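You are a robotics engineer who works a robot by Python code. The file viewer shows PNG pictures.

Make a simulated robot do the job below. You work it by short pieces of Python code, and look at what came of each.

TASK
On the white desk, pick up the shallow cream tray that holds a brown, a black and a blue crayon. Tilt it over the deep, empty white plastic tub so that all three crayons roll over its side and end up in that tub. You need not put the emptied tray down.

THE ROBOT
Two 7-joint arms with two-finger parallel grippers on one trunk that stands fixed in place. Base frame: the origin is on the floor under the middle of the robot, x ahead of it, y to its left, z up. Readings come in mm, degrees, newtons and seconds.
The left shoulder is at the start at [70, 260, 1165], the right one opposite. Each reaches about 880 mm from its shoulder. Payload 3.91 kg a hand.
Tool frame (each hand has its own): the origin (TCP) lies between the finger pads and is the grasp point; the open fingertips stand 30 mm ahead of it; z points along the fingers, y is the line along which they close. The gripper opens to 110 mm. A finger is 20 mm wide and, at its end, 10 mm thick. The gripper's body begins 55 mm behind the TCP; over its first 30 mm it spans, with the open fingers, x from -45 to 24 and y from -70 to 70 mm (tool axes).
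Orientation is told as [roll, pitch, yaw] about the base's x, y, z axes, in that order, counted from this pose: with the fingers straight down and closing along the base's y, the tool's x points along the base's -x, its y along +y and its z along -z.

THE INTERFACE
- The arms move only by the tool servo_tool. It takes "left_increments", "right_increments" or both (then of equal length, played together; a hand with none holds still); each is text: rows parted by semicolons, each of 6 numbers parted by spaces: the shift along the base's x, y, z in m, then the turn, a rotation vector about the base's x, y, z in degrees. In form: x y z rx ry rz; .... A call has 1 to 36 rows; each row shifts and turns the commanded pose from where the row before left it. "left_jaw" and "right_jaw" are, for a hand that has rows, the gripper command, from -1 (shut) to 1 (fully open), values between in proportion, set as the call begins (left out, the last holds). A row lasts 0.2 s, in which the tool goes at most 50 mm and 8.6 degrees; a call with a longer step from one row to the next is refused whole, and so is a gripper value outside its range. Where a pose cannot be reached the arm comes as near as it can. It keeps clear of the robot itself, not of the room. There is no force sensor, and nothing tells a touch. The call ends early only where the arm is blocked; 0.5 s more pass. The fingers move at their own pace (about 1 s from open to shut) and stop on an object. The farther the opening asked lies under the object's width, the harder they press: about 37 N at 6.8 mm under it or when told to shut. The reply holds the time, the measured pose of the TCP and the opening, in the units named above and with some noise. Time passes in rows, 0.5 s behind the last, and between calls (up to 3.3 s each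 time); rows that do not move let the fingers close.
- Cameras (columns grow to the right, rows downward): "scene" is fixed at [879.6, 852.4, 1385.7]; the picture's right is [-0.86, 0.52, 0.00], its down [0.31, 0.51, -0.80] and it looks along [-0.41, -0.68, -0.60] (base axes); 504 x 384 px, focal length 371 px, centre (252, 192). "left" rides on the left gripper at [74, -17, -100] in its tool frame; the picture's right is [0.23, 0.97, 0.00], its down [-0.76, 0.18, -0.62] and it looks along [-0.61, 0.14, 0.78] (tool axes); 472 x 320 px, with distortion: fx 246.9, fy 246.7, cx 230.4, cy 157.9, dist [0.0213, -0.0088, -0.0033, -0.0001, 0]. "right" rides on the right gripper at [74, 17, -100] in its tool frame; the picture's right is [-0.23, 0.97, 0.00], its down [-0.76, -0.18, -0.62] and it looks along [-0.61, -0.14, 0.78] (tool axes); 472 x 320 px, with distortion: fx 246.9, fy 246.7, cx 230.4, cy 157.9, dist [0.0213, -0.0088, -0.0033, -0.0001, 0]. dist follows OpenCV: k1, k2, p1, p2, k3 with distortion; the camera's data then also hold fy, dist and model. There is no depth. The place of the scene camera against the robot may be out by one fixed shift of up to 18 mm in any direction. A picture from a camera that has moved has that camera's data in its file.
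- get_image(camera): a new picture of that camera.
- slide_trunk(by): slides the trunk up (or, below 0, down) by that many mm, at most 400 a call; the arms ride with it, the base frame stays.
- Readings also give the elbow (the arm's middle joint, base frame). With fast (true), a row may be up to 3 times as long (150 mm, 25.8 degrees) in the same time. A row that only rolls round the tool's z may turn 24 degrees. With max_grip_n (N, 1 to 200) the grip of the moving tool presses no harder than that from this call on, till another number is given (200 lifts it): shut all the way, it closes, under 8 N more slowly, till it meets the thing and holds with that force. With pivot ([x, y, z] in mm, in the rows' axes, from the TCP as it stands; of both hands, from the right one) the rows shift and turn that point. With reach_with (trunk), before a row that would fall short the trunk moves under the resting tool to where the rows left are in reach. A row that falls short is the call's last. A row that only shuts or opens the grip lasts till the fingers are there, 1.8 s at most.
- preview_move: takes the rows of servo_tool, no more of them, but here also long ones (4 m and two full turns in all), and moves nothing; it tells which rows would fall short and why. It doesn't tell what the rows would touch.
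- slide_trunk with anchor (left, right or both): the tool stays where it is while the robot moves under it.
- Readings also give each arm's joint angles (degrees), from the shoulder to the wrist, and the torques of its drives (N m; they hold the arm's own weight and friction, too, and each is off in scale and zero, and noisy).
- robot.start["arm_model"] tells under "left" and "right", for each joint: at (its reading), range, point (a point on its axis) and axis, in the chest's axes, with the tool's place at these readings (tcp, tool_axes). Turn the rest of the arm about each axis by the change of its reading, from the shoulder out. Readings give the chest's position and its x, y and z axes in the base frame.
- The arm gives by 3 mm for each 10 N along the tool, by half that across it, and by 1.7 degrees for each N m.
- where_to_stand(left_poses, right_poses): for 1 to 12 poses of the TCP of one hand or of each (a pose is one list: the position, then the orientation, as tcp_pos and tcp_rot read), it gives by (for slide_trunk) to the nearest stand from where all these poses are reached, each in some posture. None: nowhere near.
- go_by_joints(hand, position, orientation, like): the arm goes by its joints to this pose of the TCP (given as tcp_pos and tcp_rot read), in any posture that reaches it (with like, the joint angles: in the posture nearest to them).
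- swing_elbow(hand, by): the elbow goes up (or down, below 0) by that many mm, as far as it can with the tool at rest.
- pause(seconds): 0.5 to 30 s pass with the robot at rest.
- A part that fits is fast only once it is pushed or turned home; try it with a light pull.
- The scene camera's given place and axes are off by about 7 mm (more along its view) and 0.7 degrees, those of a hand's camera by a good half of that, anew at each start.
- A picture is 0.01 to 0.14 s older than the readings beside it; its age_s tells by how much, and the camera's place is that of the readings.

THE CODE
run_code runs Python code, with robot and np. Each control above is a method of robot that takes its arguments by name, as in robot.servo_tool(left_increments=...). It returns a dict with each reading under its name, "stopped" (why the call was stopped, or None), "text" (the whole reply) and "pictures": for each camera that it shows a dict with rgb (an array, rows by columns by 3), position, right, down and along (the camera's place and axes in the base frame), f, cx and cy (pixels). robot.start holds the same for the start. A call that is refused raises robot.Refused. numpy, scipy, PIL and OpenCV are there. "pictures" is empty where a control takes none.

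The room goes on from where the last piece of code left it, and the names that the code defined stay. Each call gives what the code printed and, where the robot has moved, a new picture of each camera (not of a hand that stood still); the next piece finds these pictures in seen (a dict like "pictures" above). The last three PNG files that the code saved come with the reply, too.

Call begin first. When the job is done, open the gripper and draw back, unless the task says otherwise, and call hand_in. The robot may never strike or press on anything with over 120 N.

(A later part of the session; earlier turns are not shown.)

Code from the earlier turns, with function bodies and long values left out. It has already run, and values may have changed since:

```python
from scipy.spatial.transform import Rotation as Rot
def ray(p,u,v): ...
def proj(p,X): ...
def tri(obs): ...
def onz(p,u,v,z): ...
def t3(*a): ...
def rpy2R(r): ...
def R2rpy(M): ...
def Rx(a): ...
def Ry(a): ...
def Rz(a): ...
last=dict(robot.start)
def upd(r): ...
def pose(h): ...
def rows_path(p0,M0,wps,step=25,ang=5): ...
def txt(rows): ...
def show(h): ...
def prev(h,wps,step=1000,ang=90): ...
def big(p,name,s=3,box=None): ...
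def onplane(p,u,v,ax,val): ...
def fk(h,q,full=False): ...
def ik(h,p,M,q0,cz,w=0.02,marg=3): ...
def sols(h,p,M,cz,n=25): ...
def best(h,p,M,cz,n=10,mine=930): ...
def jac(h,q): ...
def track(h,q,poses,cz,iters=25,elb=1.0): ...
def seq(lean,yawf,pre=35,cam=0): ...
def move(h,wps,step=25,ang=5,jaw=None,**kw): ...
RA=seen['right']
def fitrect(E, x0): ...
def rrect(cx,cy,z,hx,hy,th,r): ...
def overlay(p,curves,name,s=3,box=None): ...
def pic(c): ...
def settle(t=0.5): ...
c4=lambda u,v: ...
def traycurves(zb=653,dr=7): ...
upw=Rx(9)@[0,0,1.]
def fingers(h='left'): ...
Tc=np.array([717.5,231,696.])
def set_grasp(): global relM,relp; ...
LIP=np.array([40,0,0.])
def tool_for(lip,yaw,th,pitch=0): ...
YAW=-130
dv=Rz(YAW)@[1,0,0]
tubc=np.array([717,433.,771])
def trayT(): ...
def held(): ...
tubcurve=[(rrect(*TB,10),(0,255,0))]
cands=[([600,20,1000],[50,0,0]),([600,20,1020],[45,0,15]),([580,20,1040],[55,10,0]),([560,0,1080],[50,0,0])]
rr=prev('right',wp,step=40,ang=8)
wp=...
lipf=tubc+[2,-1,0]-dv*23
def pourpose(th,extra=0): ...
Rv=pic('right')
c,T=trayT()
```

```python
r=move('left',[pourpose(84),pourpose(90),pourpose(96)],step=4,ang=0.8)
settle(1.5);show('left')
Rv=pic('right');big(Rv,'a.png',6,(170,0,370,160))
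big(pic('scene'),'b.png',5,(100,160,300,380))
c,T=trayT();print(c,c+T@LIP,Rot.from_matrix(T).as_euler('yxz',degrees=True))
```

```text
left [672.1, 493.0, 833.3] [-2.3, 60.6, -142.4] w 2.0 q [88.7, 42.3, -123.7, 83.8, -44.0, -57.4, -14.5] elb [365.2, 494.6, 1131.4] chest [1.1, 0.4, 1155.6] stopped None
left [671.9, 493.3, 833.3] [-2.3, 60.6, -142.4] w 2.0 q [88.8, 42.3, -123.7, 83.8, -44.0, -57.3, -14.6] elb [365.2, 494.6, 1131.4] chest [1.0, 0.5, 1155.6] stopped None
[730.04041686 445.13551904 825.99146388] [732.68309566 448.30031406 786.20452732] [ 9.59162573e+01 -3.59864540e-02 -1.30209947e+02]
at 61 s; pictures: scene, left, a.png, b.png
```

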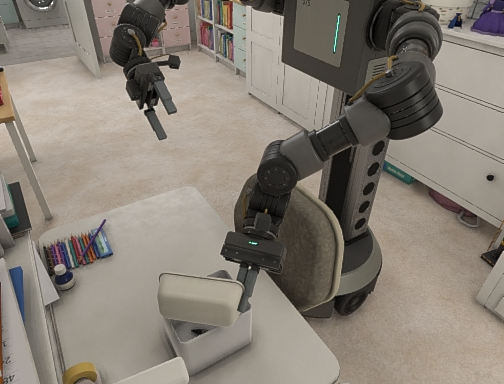

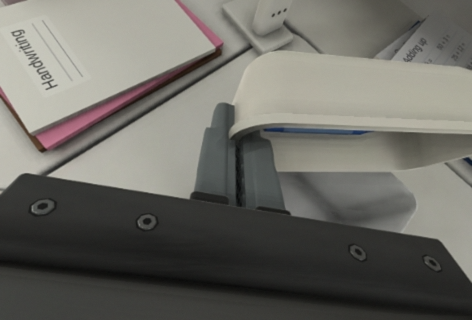

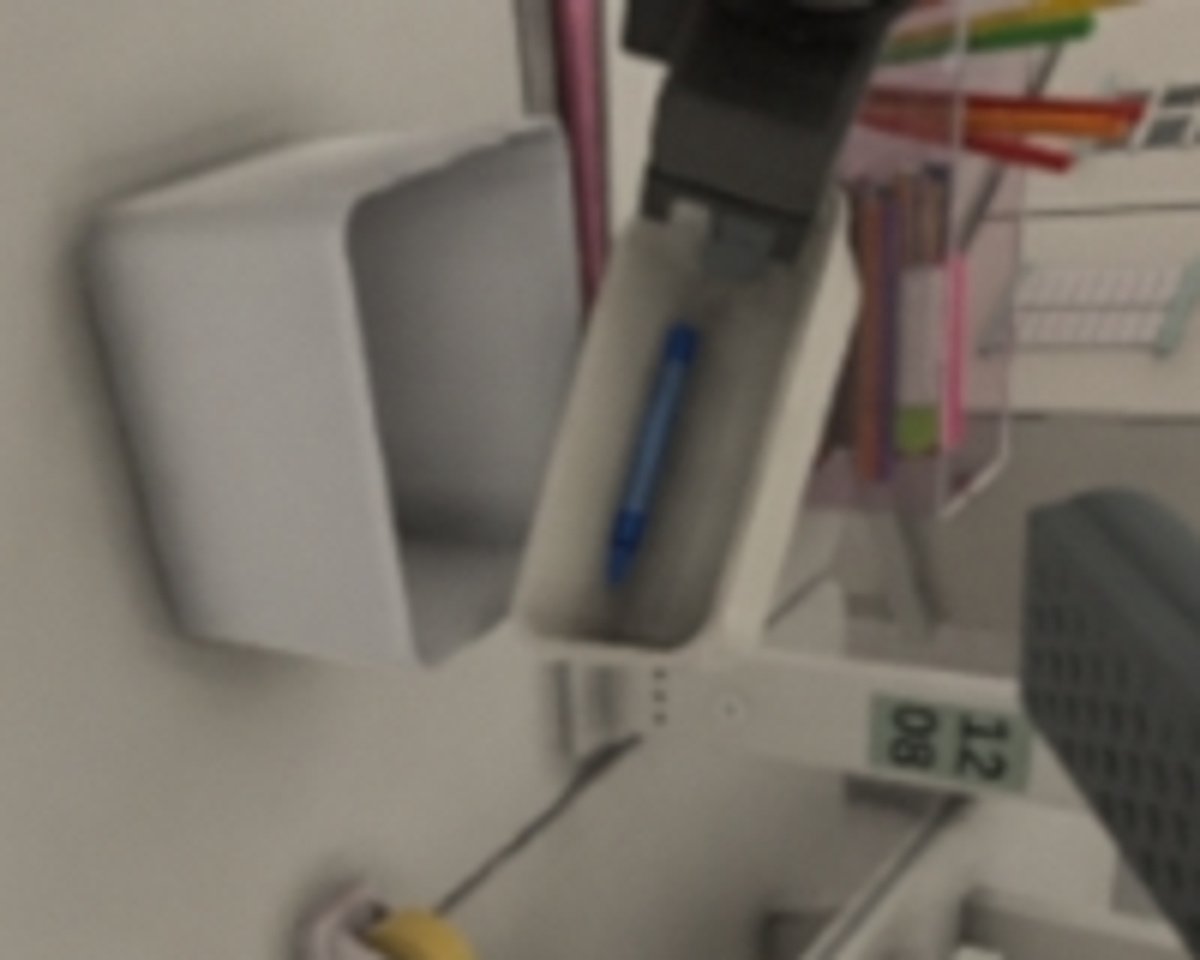

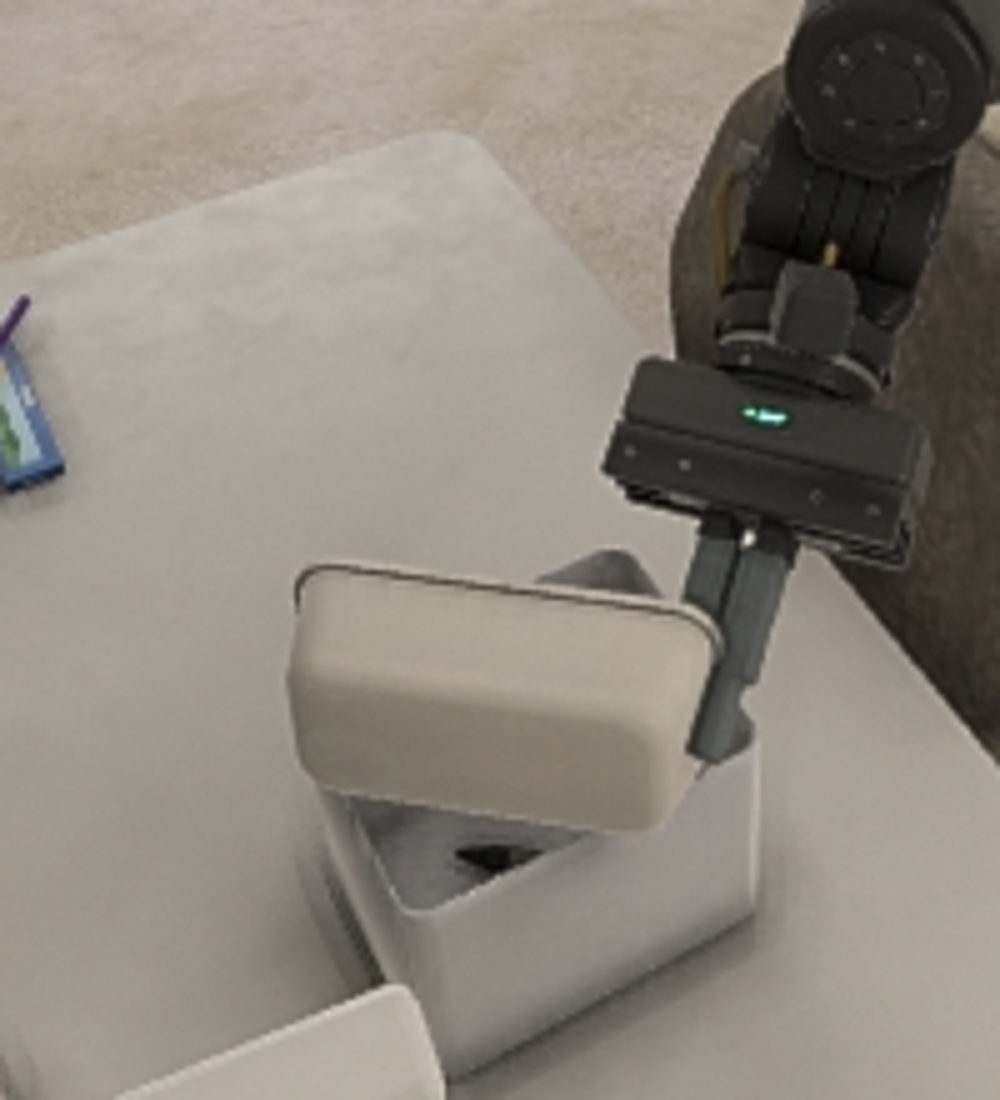

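```python
prev('left',[pourpose(t) for t in (102,108,114,120)],step=20,ang=4)
r=move('left',[pourpose(102),pourpose(108)],step=4,ang=0.8)
settle(1.5);show('left')
Rv=pic('right');big(Rv,'a.png',6,(170,0,370,160))
big(pic('scene'),'b.png',5,(100,160,300,380))
c,T=trayT();print(c,c+T@LIP,Rot.from_matrix(T).as_euler('yxz',degrees=True))
print((fk('left',last['left_joint angles'],True)[2]+last['chest position']).round())
```

```text
every row is in reach
left [667.2, 487.3, 830.2] [-10.2, 72.3, -149.2] w 2.0 q [85.3, 39.4, -126.4, 84.0, -42.0, -72.2, -12.1] elb [377.5, 481.7, 1115.1] chest [1.0, 0.5, 1155.6] stopped None
left [667.1, 487.4, 830.1] [-10.3, 72.3, -149.3] w 2.0 q [85.3, 39.4, -126.4, 84.0, -42.0, -72.2, -12.1] elb [377.5, 481.7, 1115.1] chest [1.0, 0.5, 1155.6] stopped None
[726.60644273 440.86206625 823.26304194] [734.55763902 450.3427644  785.22497101] [ 1.08019240e+02  7.96752187e-02 -1.29740686e+02]
[[  71.  188. 1156.]
 [  71.  260. 1156.]
 [ 158.  333. 1149.]
 [ 377.  481. 1112.]
 [ 524.  375.  965.]
 [ 532.  367.  888.]
 [ 571.  402.  872.]]
at 66 s; pictures: scene, left, a.png, b.png
```

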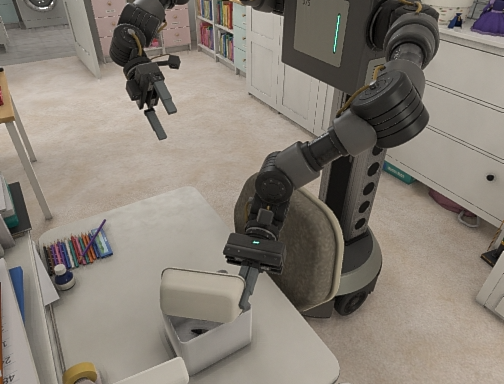

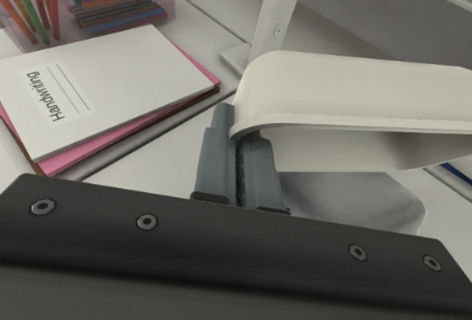

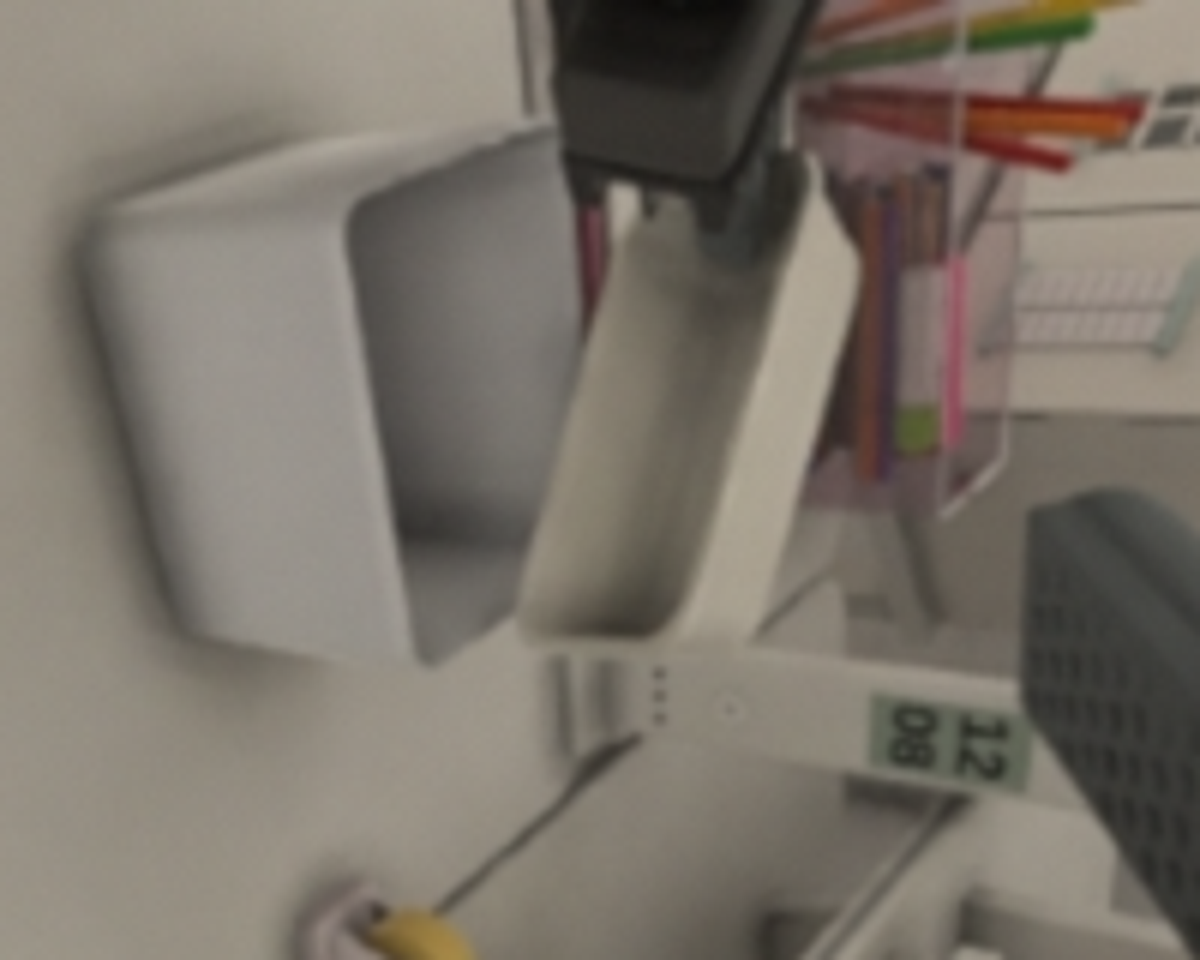

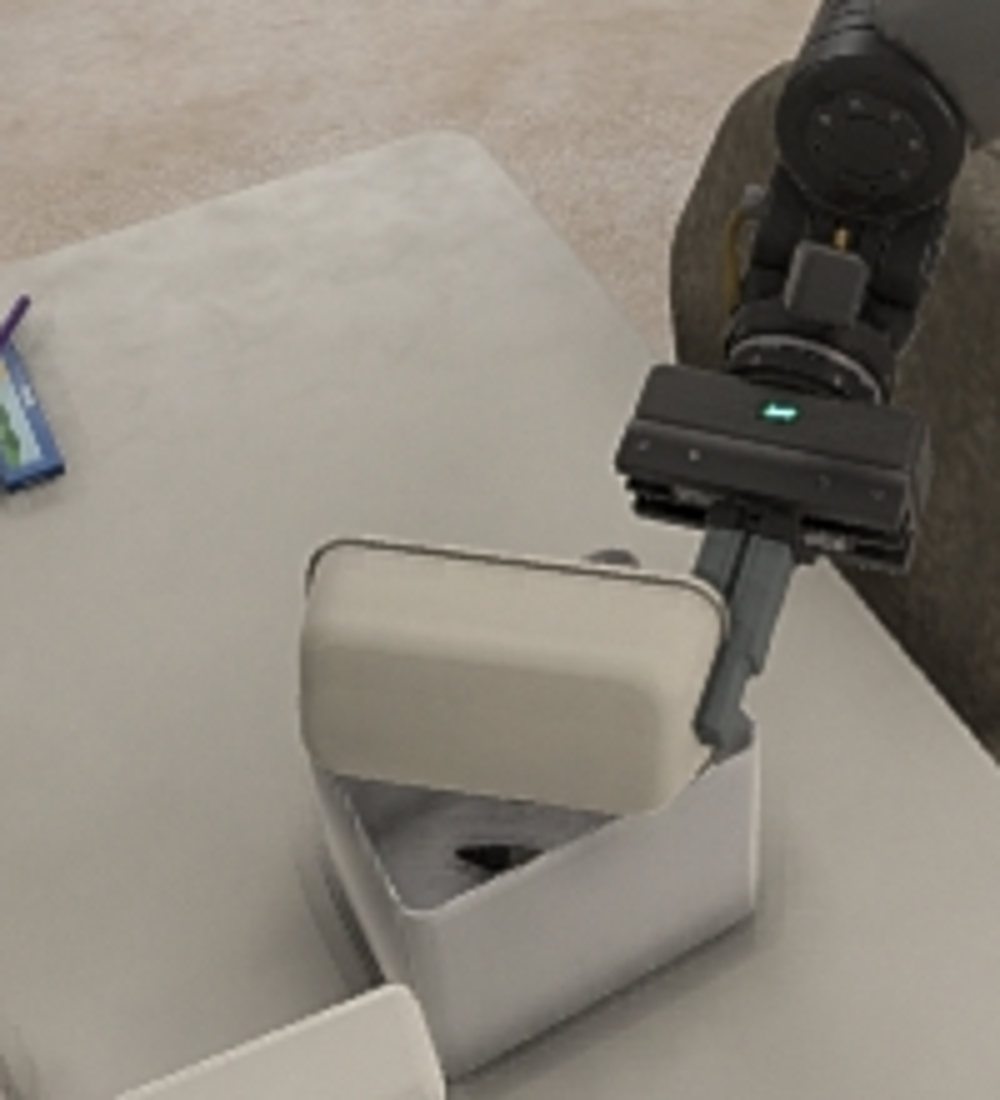

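```python
r=move('left',[pourpose(100,25),pourpose(80,40)],step=10,ang=3)
wp=[([480,-130,1150],rpy2R([10,0,0]))]
prev('right',wp,step=40,ang=8)
r=move('right',wp,step=25,ang=5)
settle(0.5)
back=[tool_for(tubc-dv*12+[0,0,75],YAW,42),tool_for([725,370,865],-90,26),tool_for([735,290,870],-40,8),tool_for([745,232,850],0,0),tool_for(Tc+LIP+[0,0,40],0,0)]
rr=prev('left',back,step=30,ang=8)
if 'every row' in rr['text']:
    r=move('left',back,step=15,ang=4)
settle(0.6);show('left')
c,T=trayT();print(c,Rot.from_matrix(T).as_euler('yxz',degrees=True))
big(pic('left'),'a.png',4,(120,0,472,220))
big(pic('scene'),'b.png',5,(100,160,300,380))
```

```text
left [682.2, 505.6, 874.2] [2.5, 44.9, -138.6] w 2.0 q [92.9, 46.2, -115.1, 79.3, -51.8, -36.3, -20.2] elb [351.1, 515.5, 1167.6] chest [-0.5, -0.1, 1165.7] stopped None
every row is in reach
right [484.5, -130.3, 1152.5] [10.1, 0.1, -0.3] w 110.2 q [151.3, 13.1, -141.5, 106.5, -27.9, 48.0, -172.4] elb [270.6, -327.9, 1480.7] chest [-1.2, -0.2, 1164.1] stopped None
every row is in reach
left [710.1, 154.8, 733.4] [12.6, -34.3, -7.5] w 2.0 q [68.6, 12.1, -91.0, 58.3, -48.8, -43.8, 117.8] elb [419.8, 313.2, 1025.4] chest [0.3, 0.5, 1162.4] stopped None
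left [709.9, 154.8, 733.8] [12.6, -34.3, -7.5] w 2.0 q [68.7, 12.1, -91.0, 58.4, -48.8, -43.9, 117.8] elb [419.8, 313.2, 1025.4] chest [0.2, 0.5, 1162.3] stopped None
[717.50915608 230.26931407 733.95289707] [ 0.23170982  0.13843495 -0.23470666]
at 84 s; pictures: scene, right, left, a.png, b.png
```

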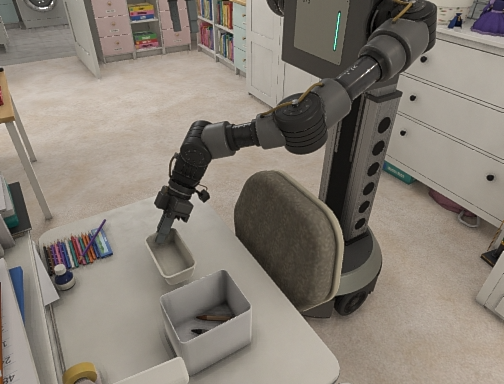

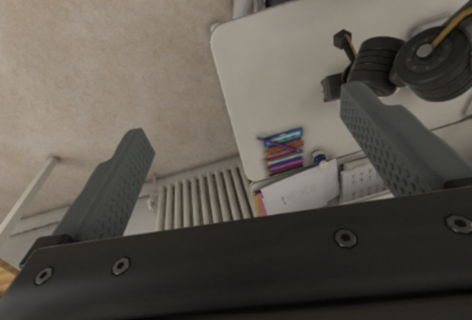

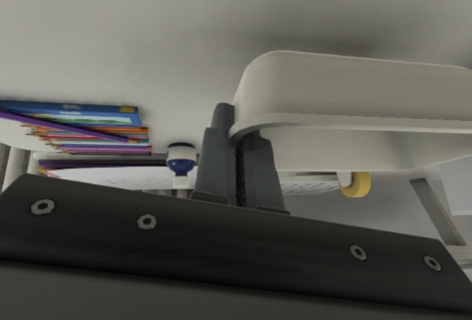

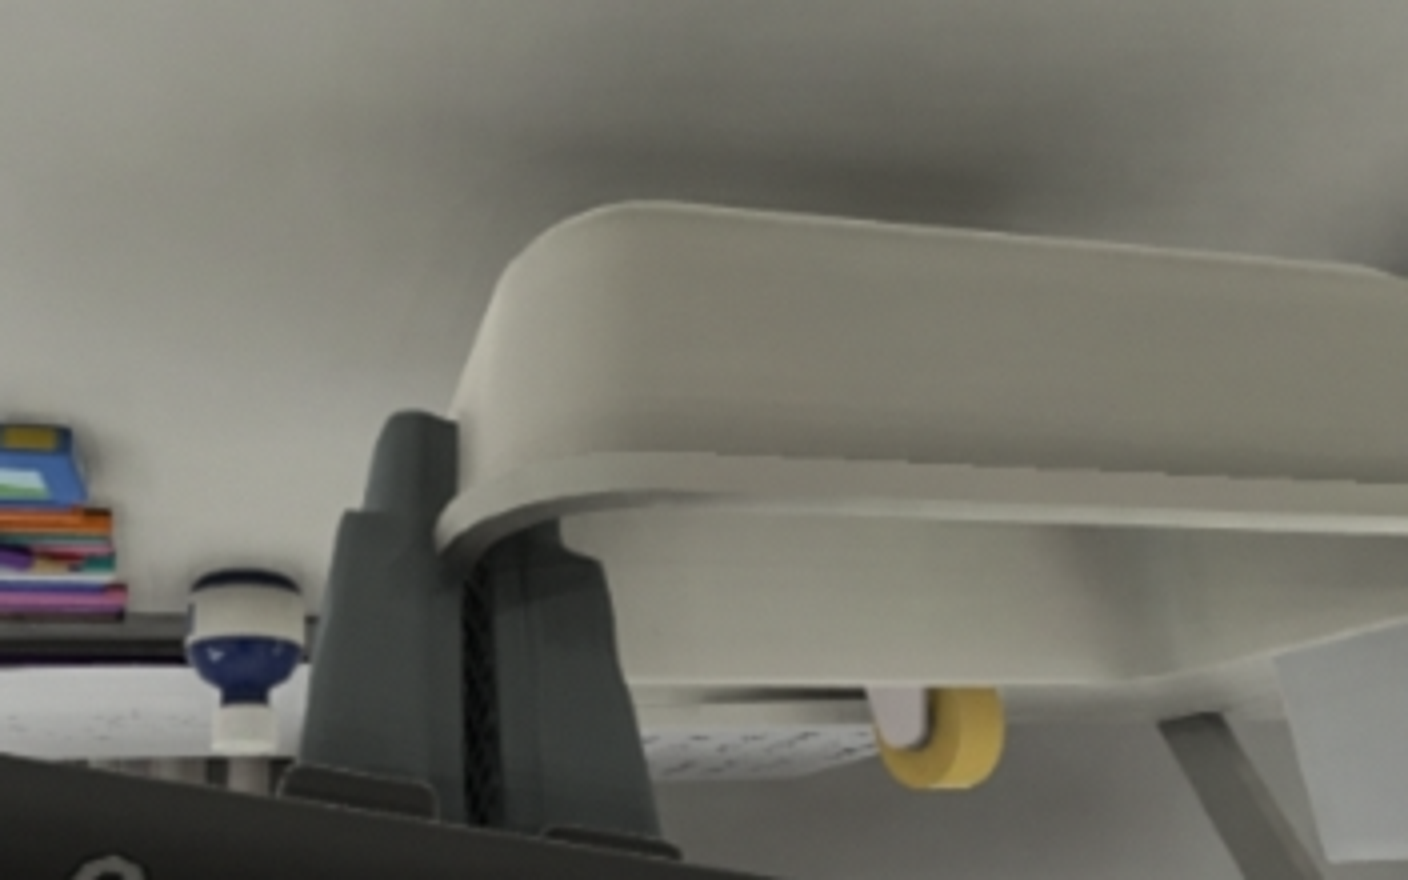

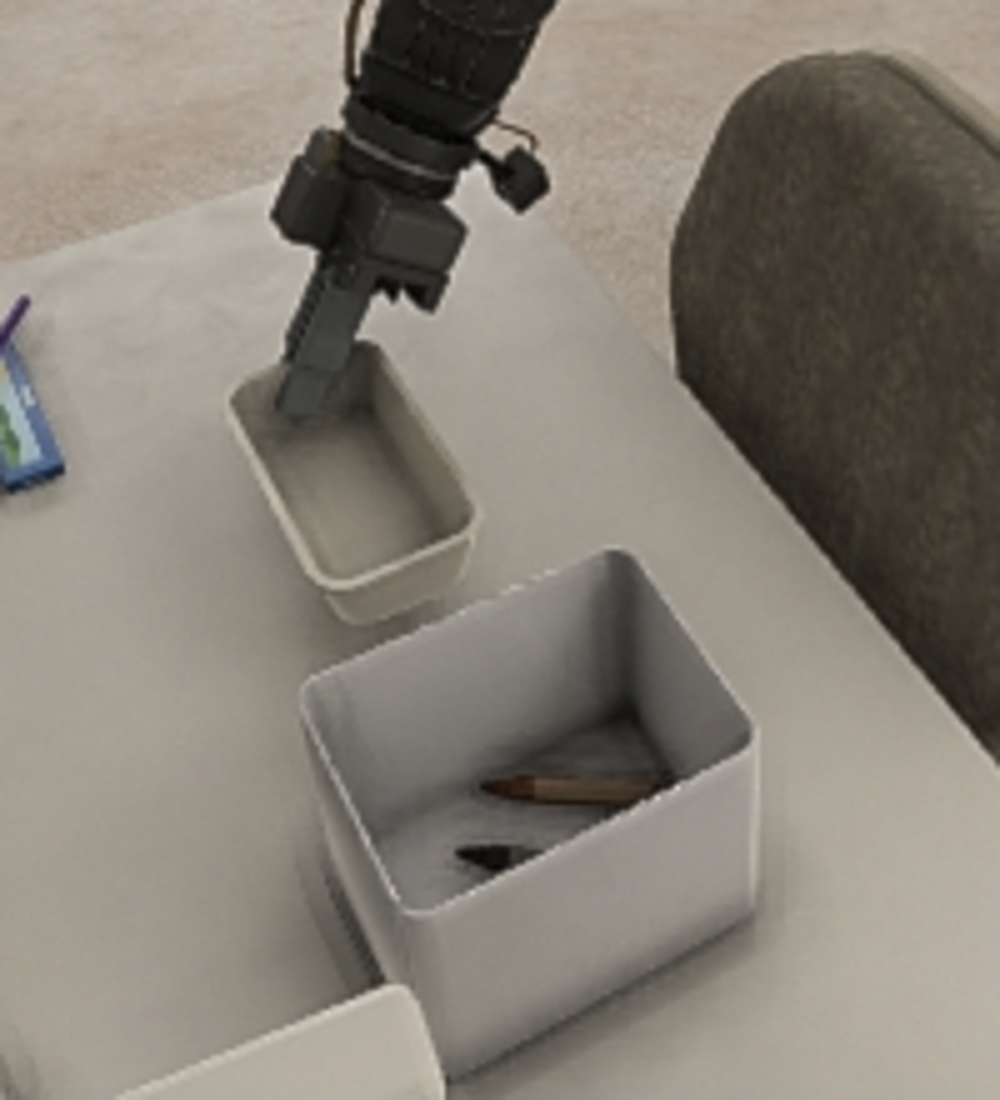

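```python
r=upd(robot.swing_elbow(hand='left',by=50));show('left')
settle(0.5)
r=move('left',[tool_for(Tc+LIP+[0,0,10],0,0)],step=7,ang=2)
settle(0.5);show('left')
r=move('left',[tool_for(Tc+LIP+[0,0,0.5],0,0)],step=3,ang=2)
settle(0.5);show('left')
big(pic('left'),'a.png',4,(120,0,472,220))
```

```text
left [708.9, 153.7, 733.1] [12.5, -34.4, -7.5] w 2.0 q [77.7, 8.1, -114.5, 58.8, -46.4, -30.9, 136.6] elb [435.7, 285.7, 1069.6] chest [-0.5, 0.1, 1165.4] stopped None
left [709.8, 156.0, 705.6] [12.5, -34.4, -7.6] w 2.0 q [75.0, 6.5, -116.7, 54.0, -42.4, -29.3, 134.7] elb [432.0, 276.2, 1054.1] chest [-0.5, -0.2, 1165.2] stopped None
left [712.1, 154.9, 708.0] [12.5, -34.4, -7.5] w 2.0 q [75.1, 6.5, -116.6, 53.9, -42.4, -29.2, 134.6] elb [433.5, 273.7, 1054.1] chest [-0.5, -0.1, 1165.2] stopped None
left [709.8, 156.7, 697.0] [12.3, -34.7, -6.9] w 2.0 q [73.9, 6.3, -116.7, 53.0, -41.2, -29.7, 134.4] elb [428.9, 275.5, 1045.5] chest [-0.5, -0.1, 1165.2] stopped None
left [709.9, 156.8, 696.6] [12.2, -34.7, -6.8] w 2.0 q [73.9, 6.3, -116.7, 52.9, -41.1, -29.7, 134.4] elb [430.9, 273.0, 1045.7] chest [-0.5, -0.1, 1165.2] stopped None
at 89 s; pictures: scene, left, a.png
```

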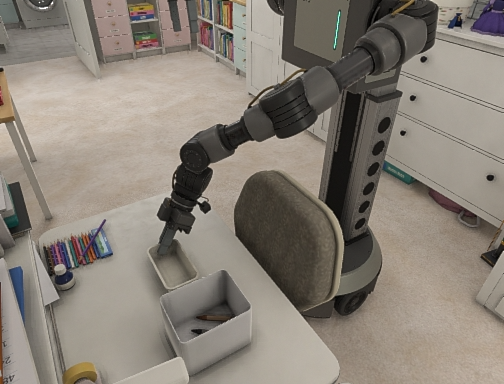

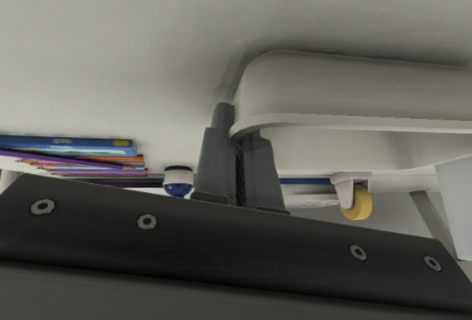

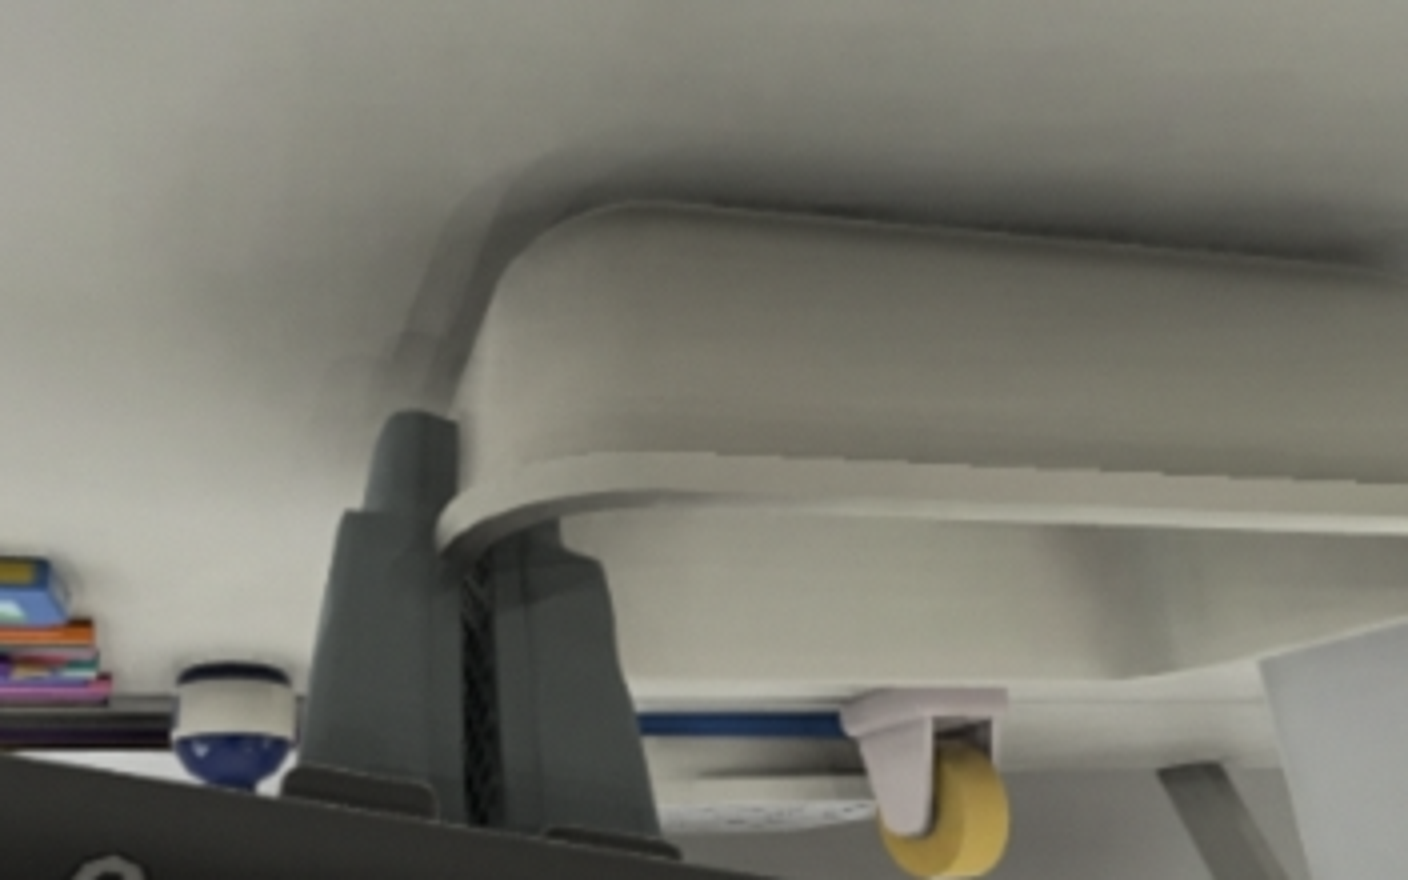

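```python
r=upd(robot.servo_tool(left_increments='0 0 0 0 0 0',left_jaw=-1+2*24/110));settle(0.7);show('left')
if last['left_grip_width']>18:
    p,M=pose('left')
    r=move('left',[(p+upw*70,M)],step=10)
    wp=[([680,200,880],rpy2R([0,-15,0])),([660,425,950],rpy2R([0,0,0]))]
    rr=prev('left',wp,step=30,ang=8)
    r=move('left',wp[:1],step=20,ang=4)
    r=move('left',wp[1:],step=20,ang=4,jaw=1)
    settle(0.8)
    Vf=pic('left');big(Vf,'a.png')
    big(pic('scene'),'b.png',3)
```

```text
left [709.8, 156.2, 696.5] [12.2, -34.7, -6.9] w 24.2 q [73.8, 6.3, -116.7, 52.8, -41.1, -29.7, 134.3] elb [430.9, 273.0, 1045.7] chest [-0.6, -0.2, 1165.2] stopped None
left [708.8, 147.1, 766.0] [12.2, -34.7, -6.9] w 24.2 q [81.0, 8.7, -112.5, 63.2, -51.3, -31.9, 140.2] elb [442.1, 288.7, 1091.5] chest [1.1, -0.6, 1162.5] stopped None
every row is in reach
left [680.7, 198.5, 879.2] [0.1, -14.9, 0.0] w 24.2 q [92.5, 18.3, -103.2, 66.8, -69.7, -4.3, 139.0] elb [439.5, 349.7, 1178.7] chest [0.2, 0.6, 1168.0] stopped None
left [660.1, 426.5, 952.3] [-0.1, -0.4, -0.1] w 109.8 q [105.2, 25.5, -128.9, 43.6, -76.9, 32.5, 107.0] elb [413.3, 402.1, 1232.6] chest [0.1, 0.5, 1160.6] stopped None
at 98 s; pictures: scene, left, a.png, b.png
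```

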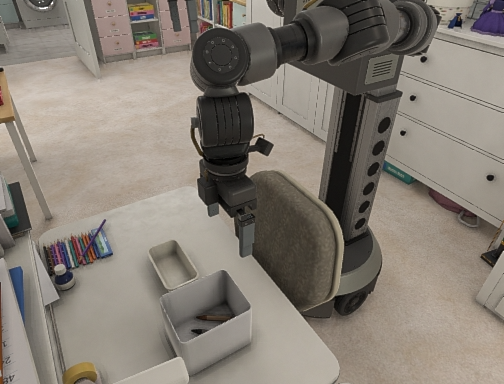

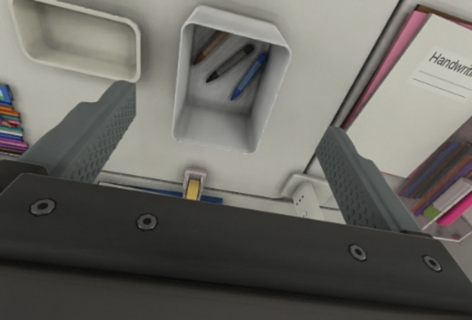

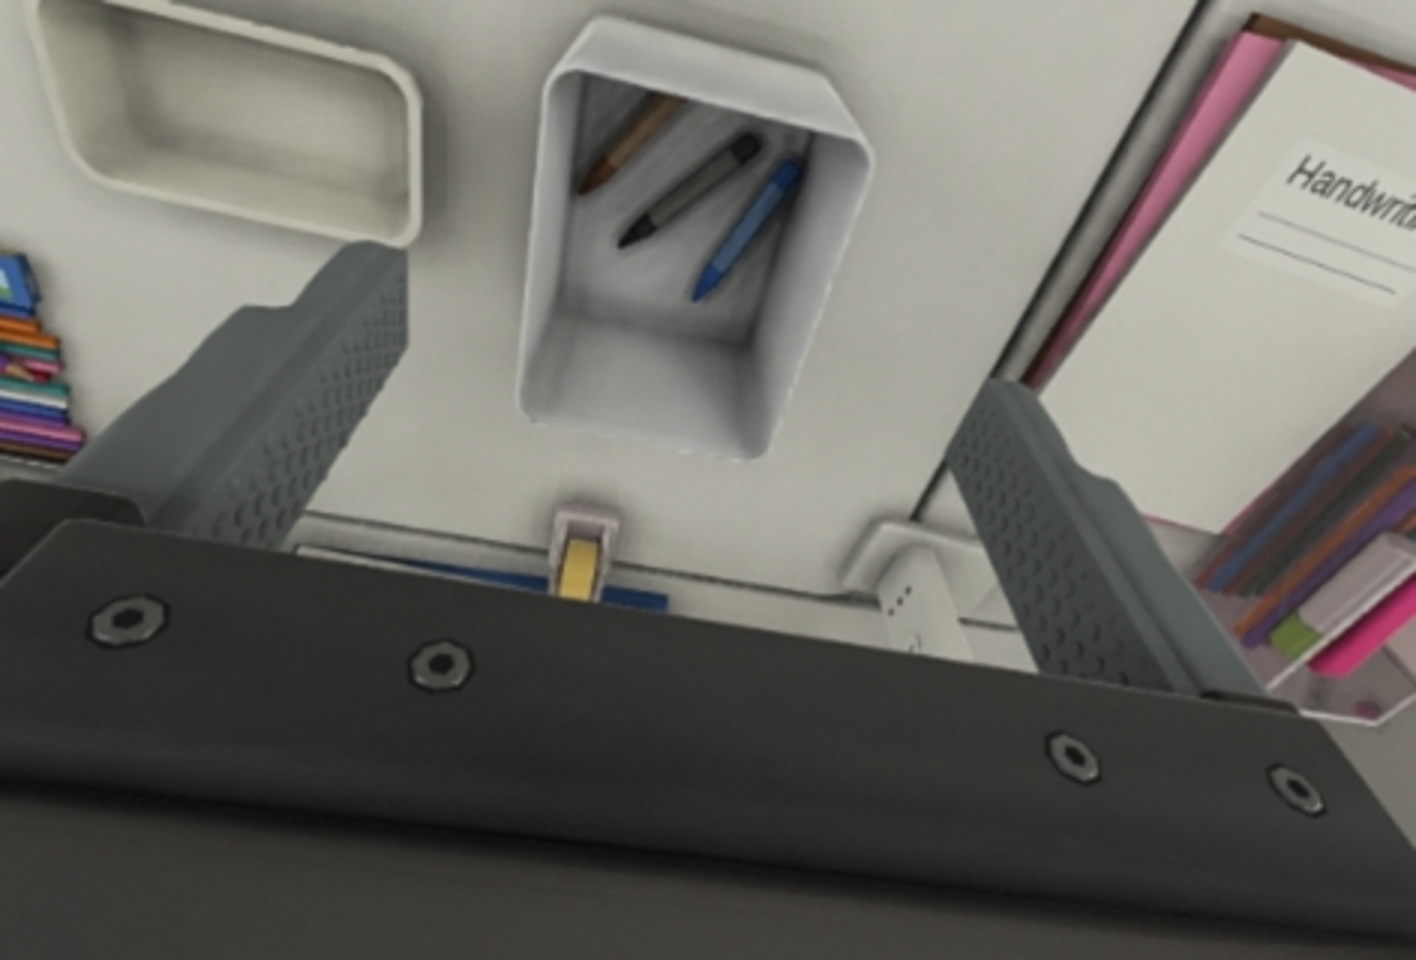

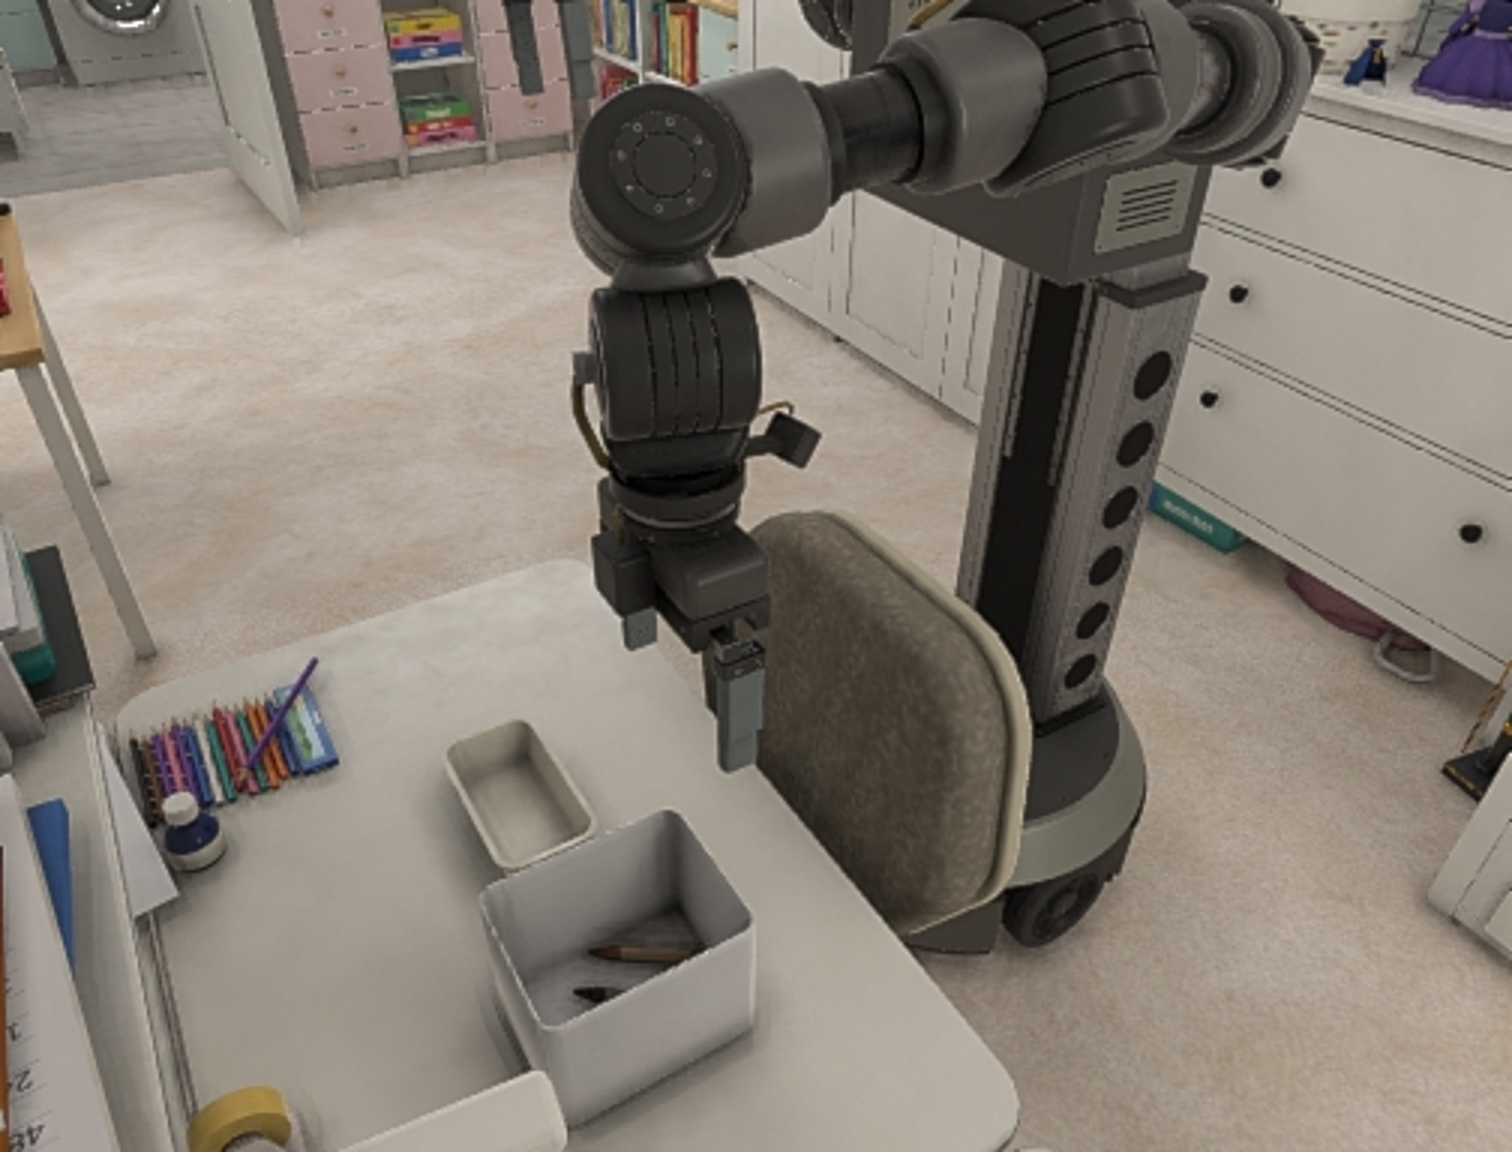

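```python
wp=[([570,400,1070],rpy2R([0,-5,0]))]
rr=prev('left',wp,step=30,ang=8)
r=move('left',wp,step=25,ang=4)
settle(1.0);show('left');show('right')
big(pic('left'),'a.png',4,(100,0,380,200))
```

```text
every row is in reach
left [570.8, 399.0, 1069.0] [0.0, -4.8, 0.1] w 109.8 q [129.0, 39.9, -128.2, 86.8, -76.8, 26.3, 131.4] elb [320.6, 483.8, 1345.4] chest [-0.0, 0.5, 1164.8] stopped None
left [570.7, 399.0, 1068.9] [0.0, -4.7, 0.1] w 109.8 q [128.9, 39.9, -128.3, 86.7, -76.8, 26.4, 131.3] elb [320.6, 483.8, 1345.4] chest [-0.2, 0.6, 1164.8] stopped None
right [486.2, -128.4, 1151.6] [10.1, 0.2, -0.2] w 110.2 q [151.2, 12.9, -141.7, 106.4, -27.8, 48.1, -172.4] elb [270.9, -323.7, 1481.4] chest [-0.2, 0.6, 1164.8] stopped None
at 101 s; pictures: scene, left, a.png
```

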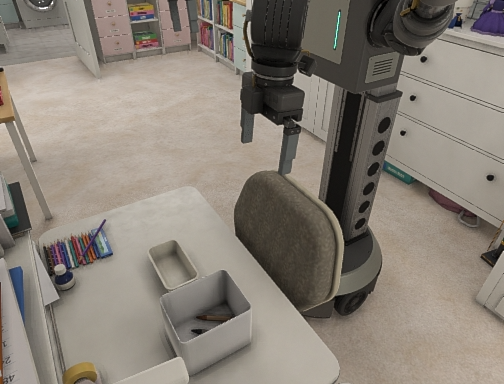

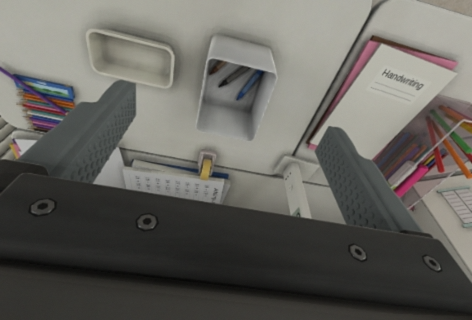

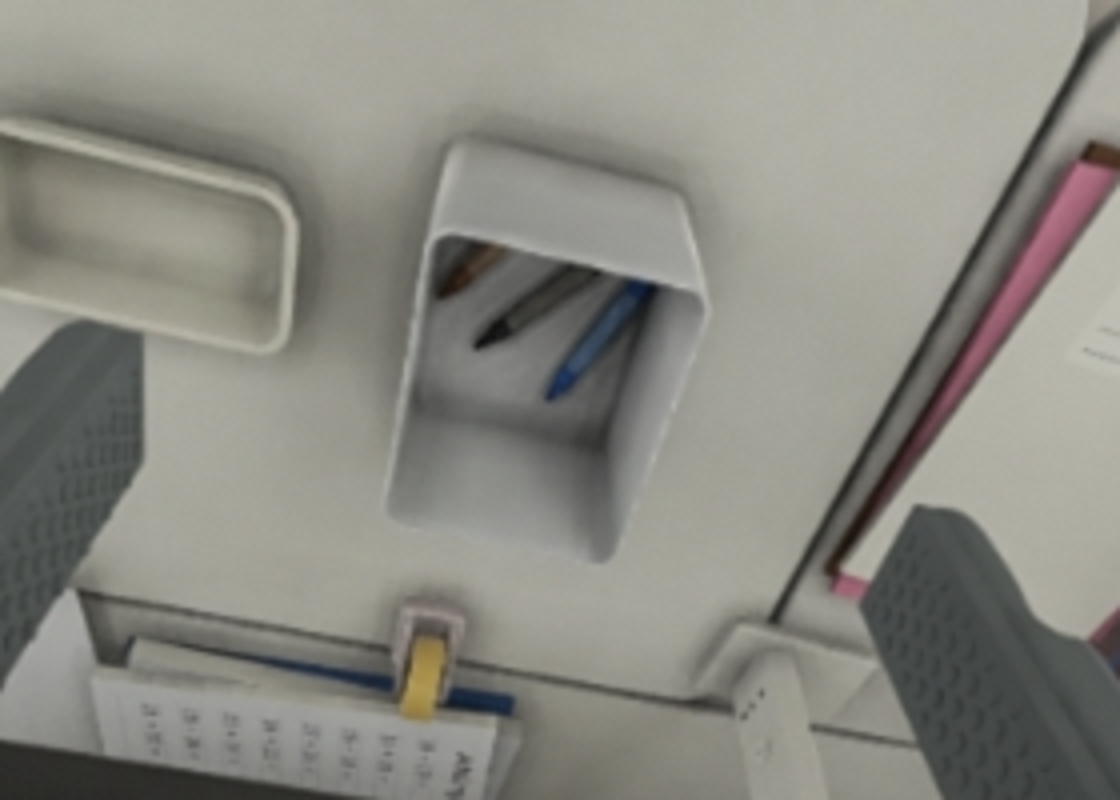

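Request:
hand_in()

```text
Handed in.
```

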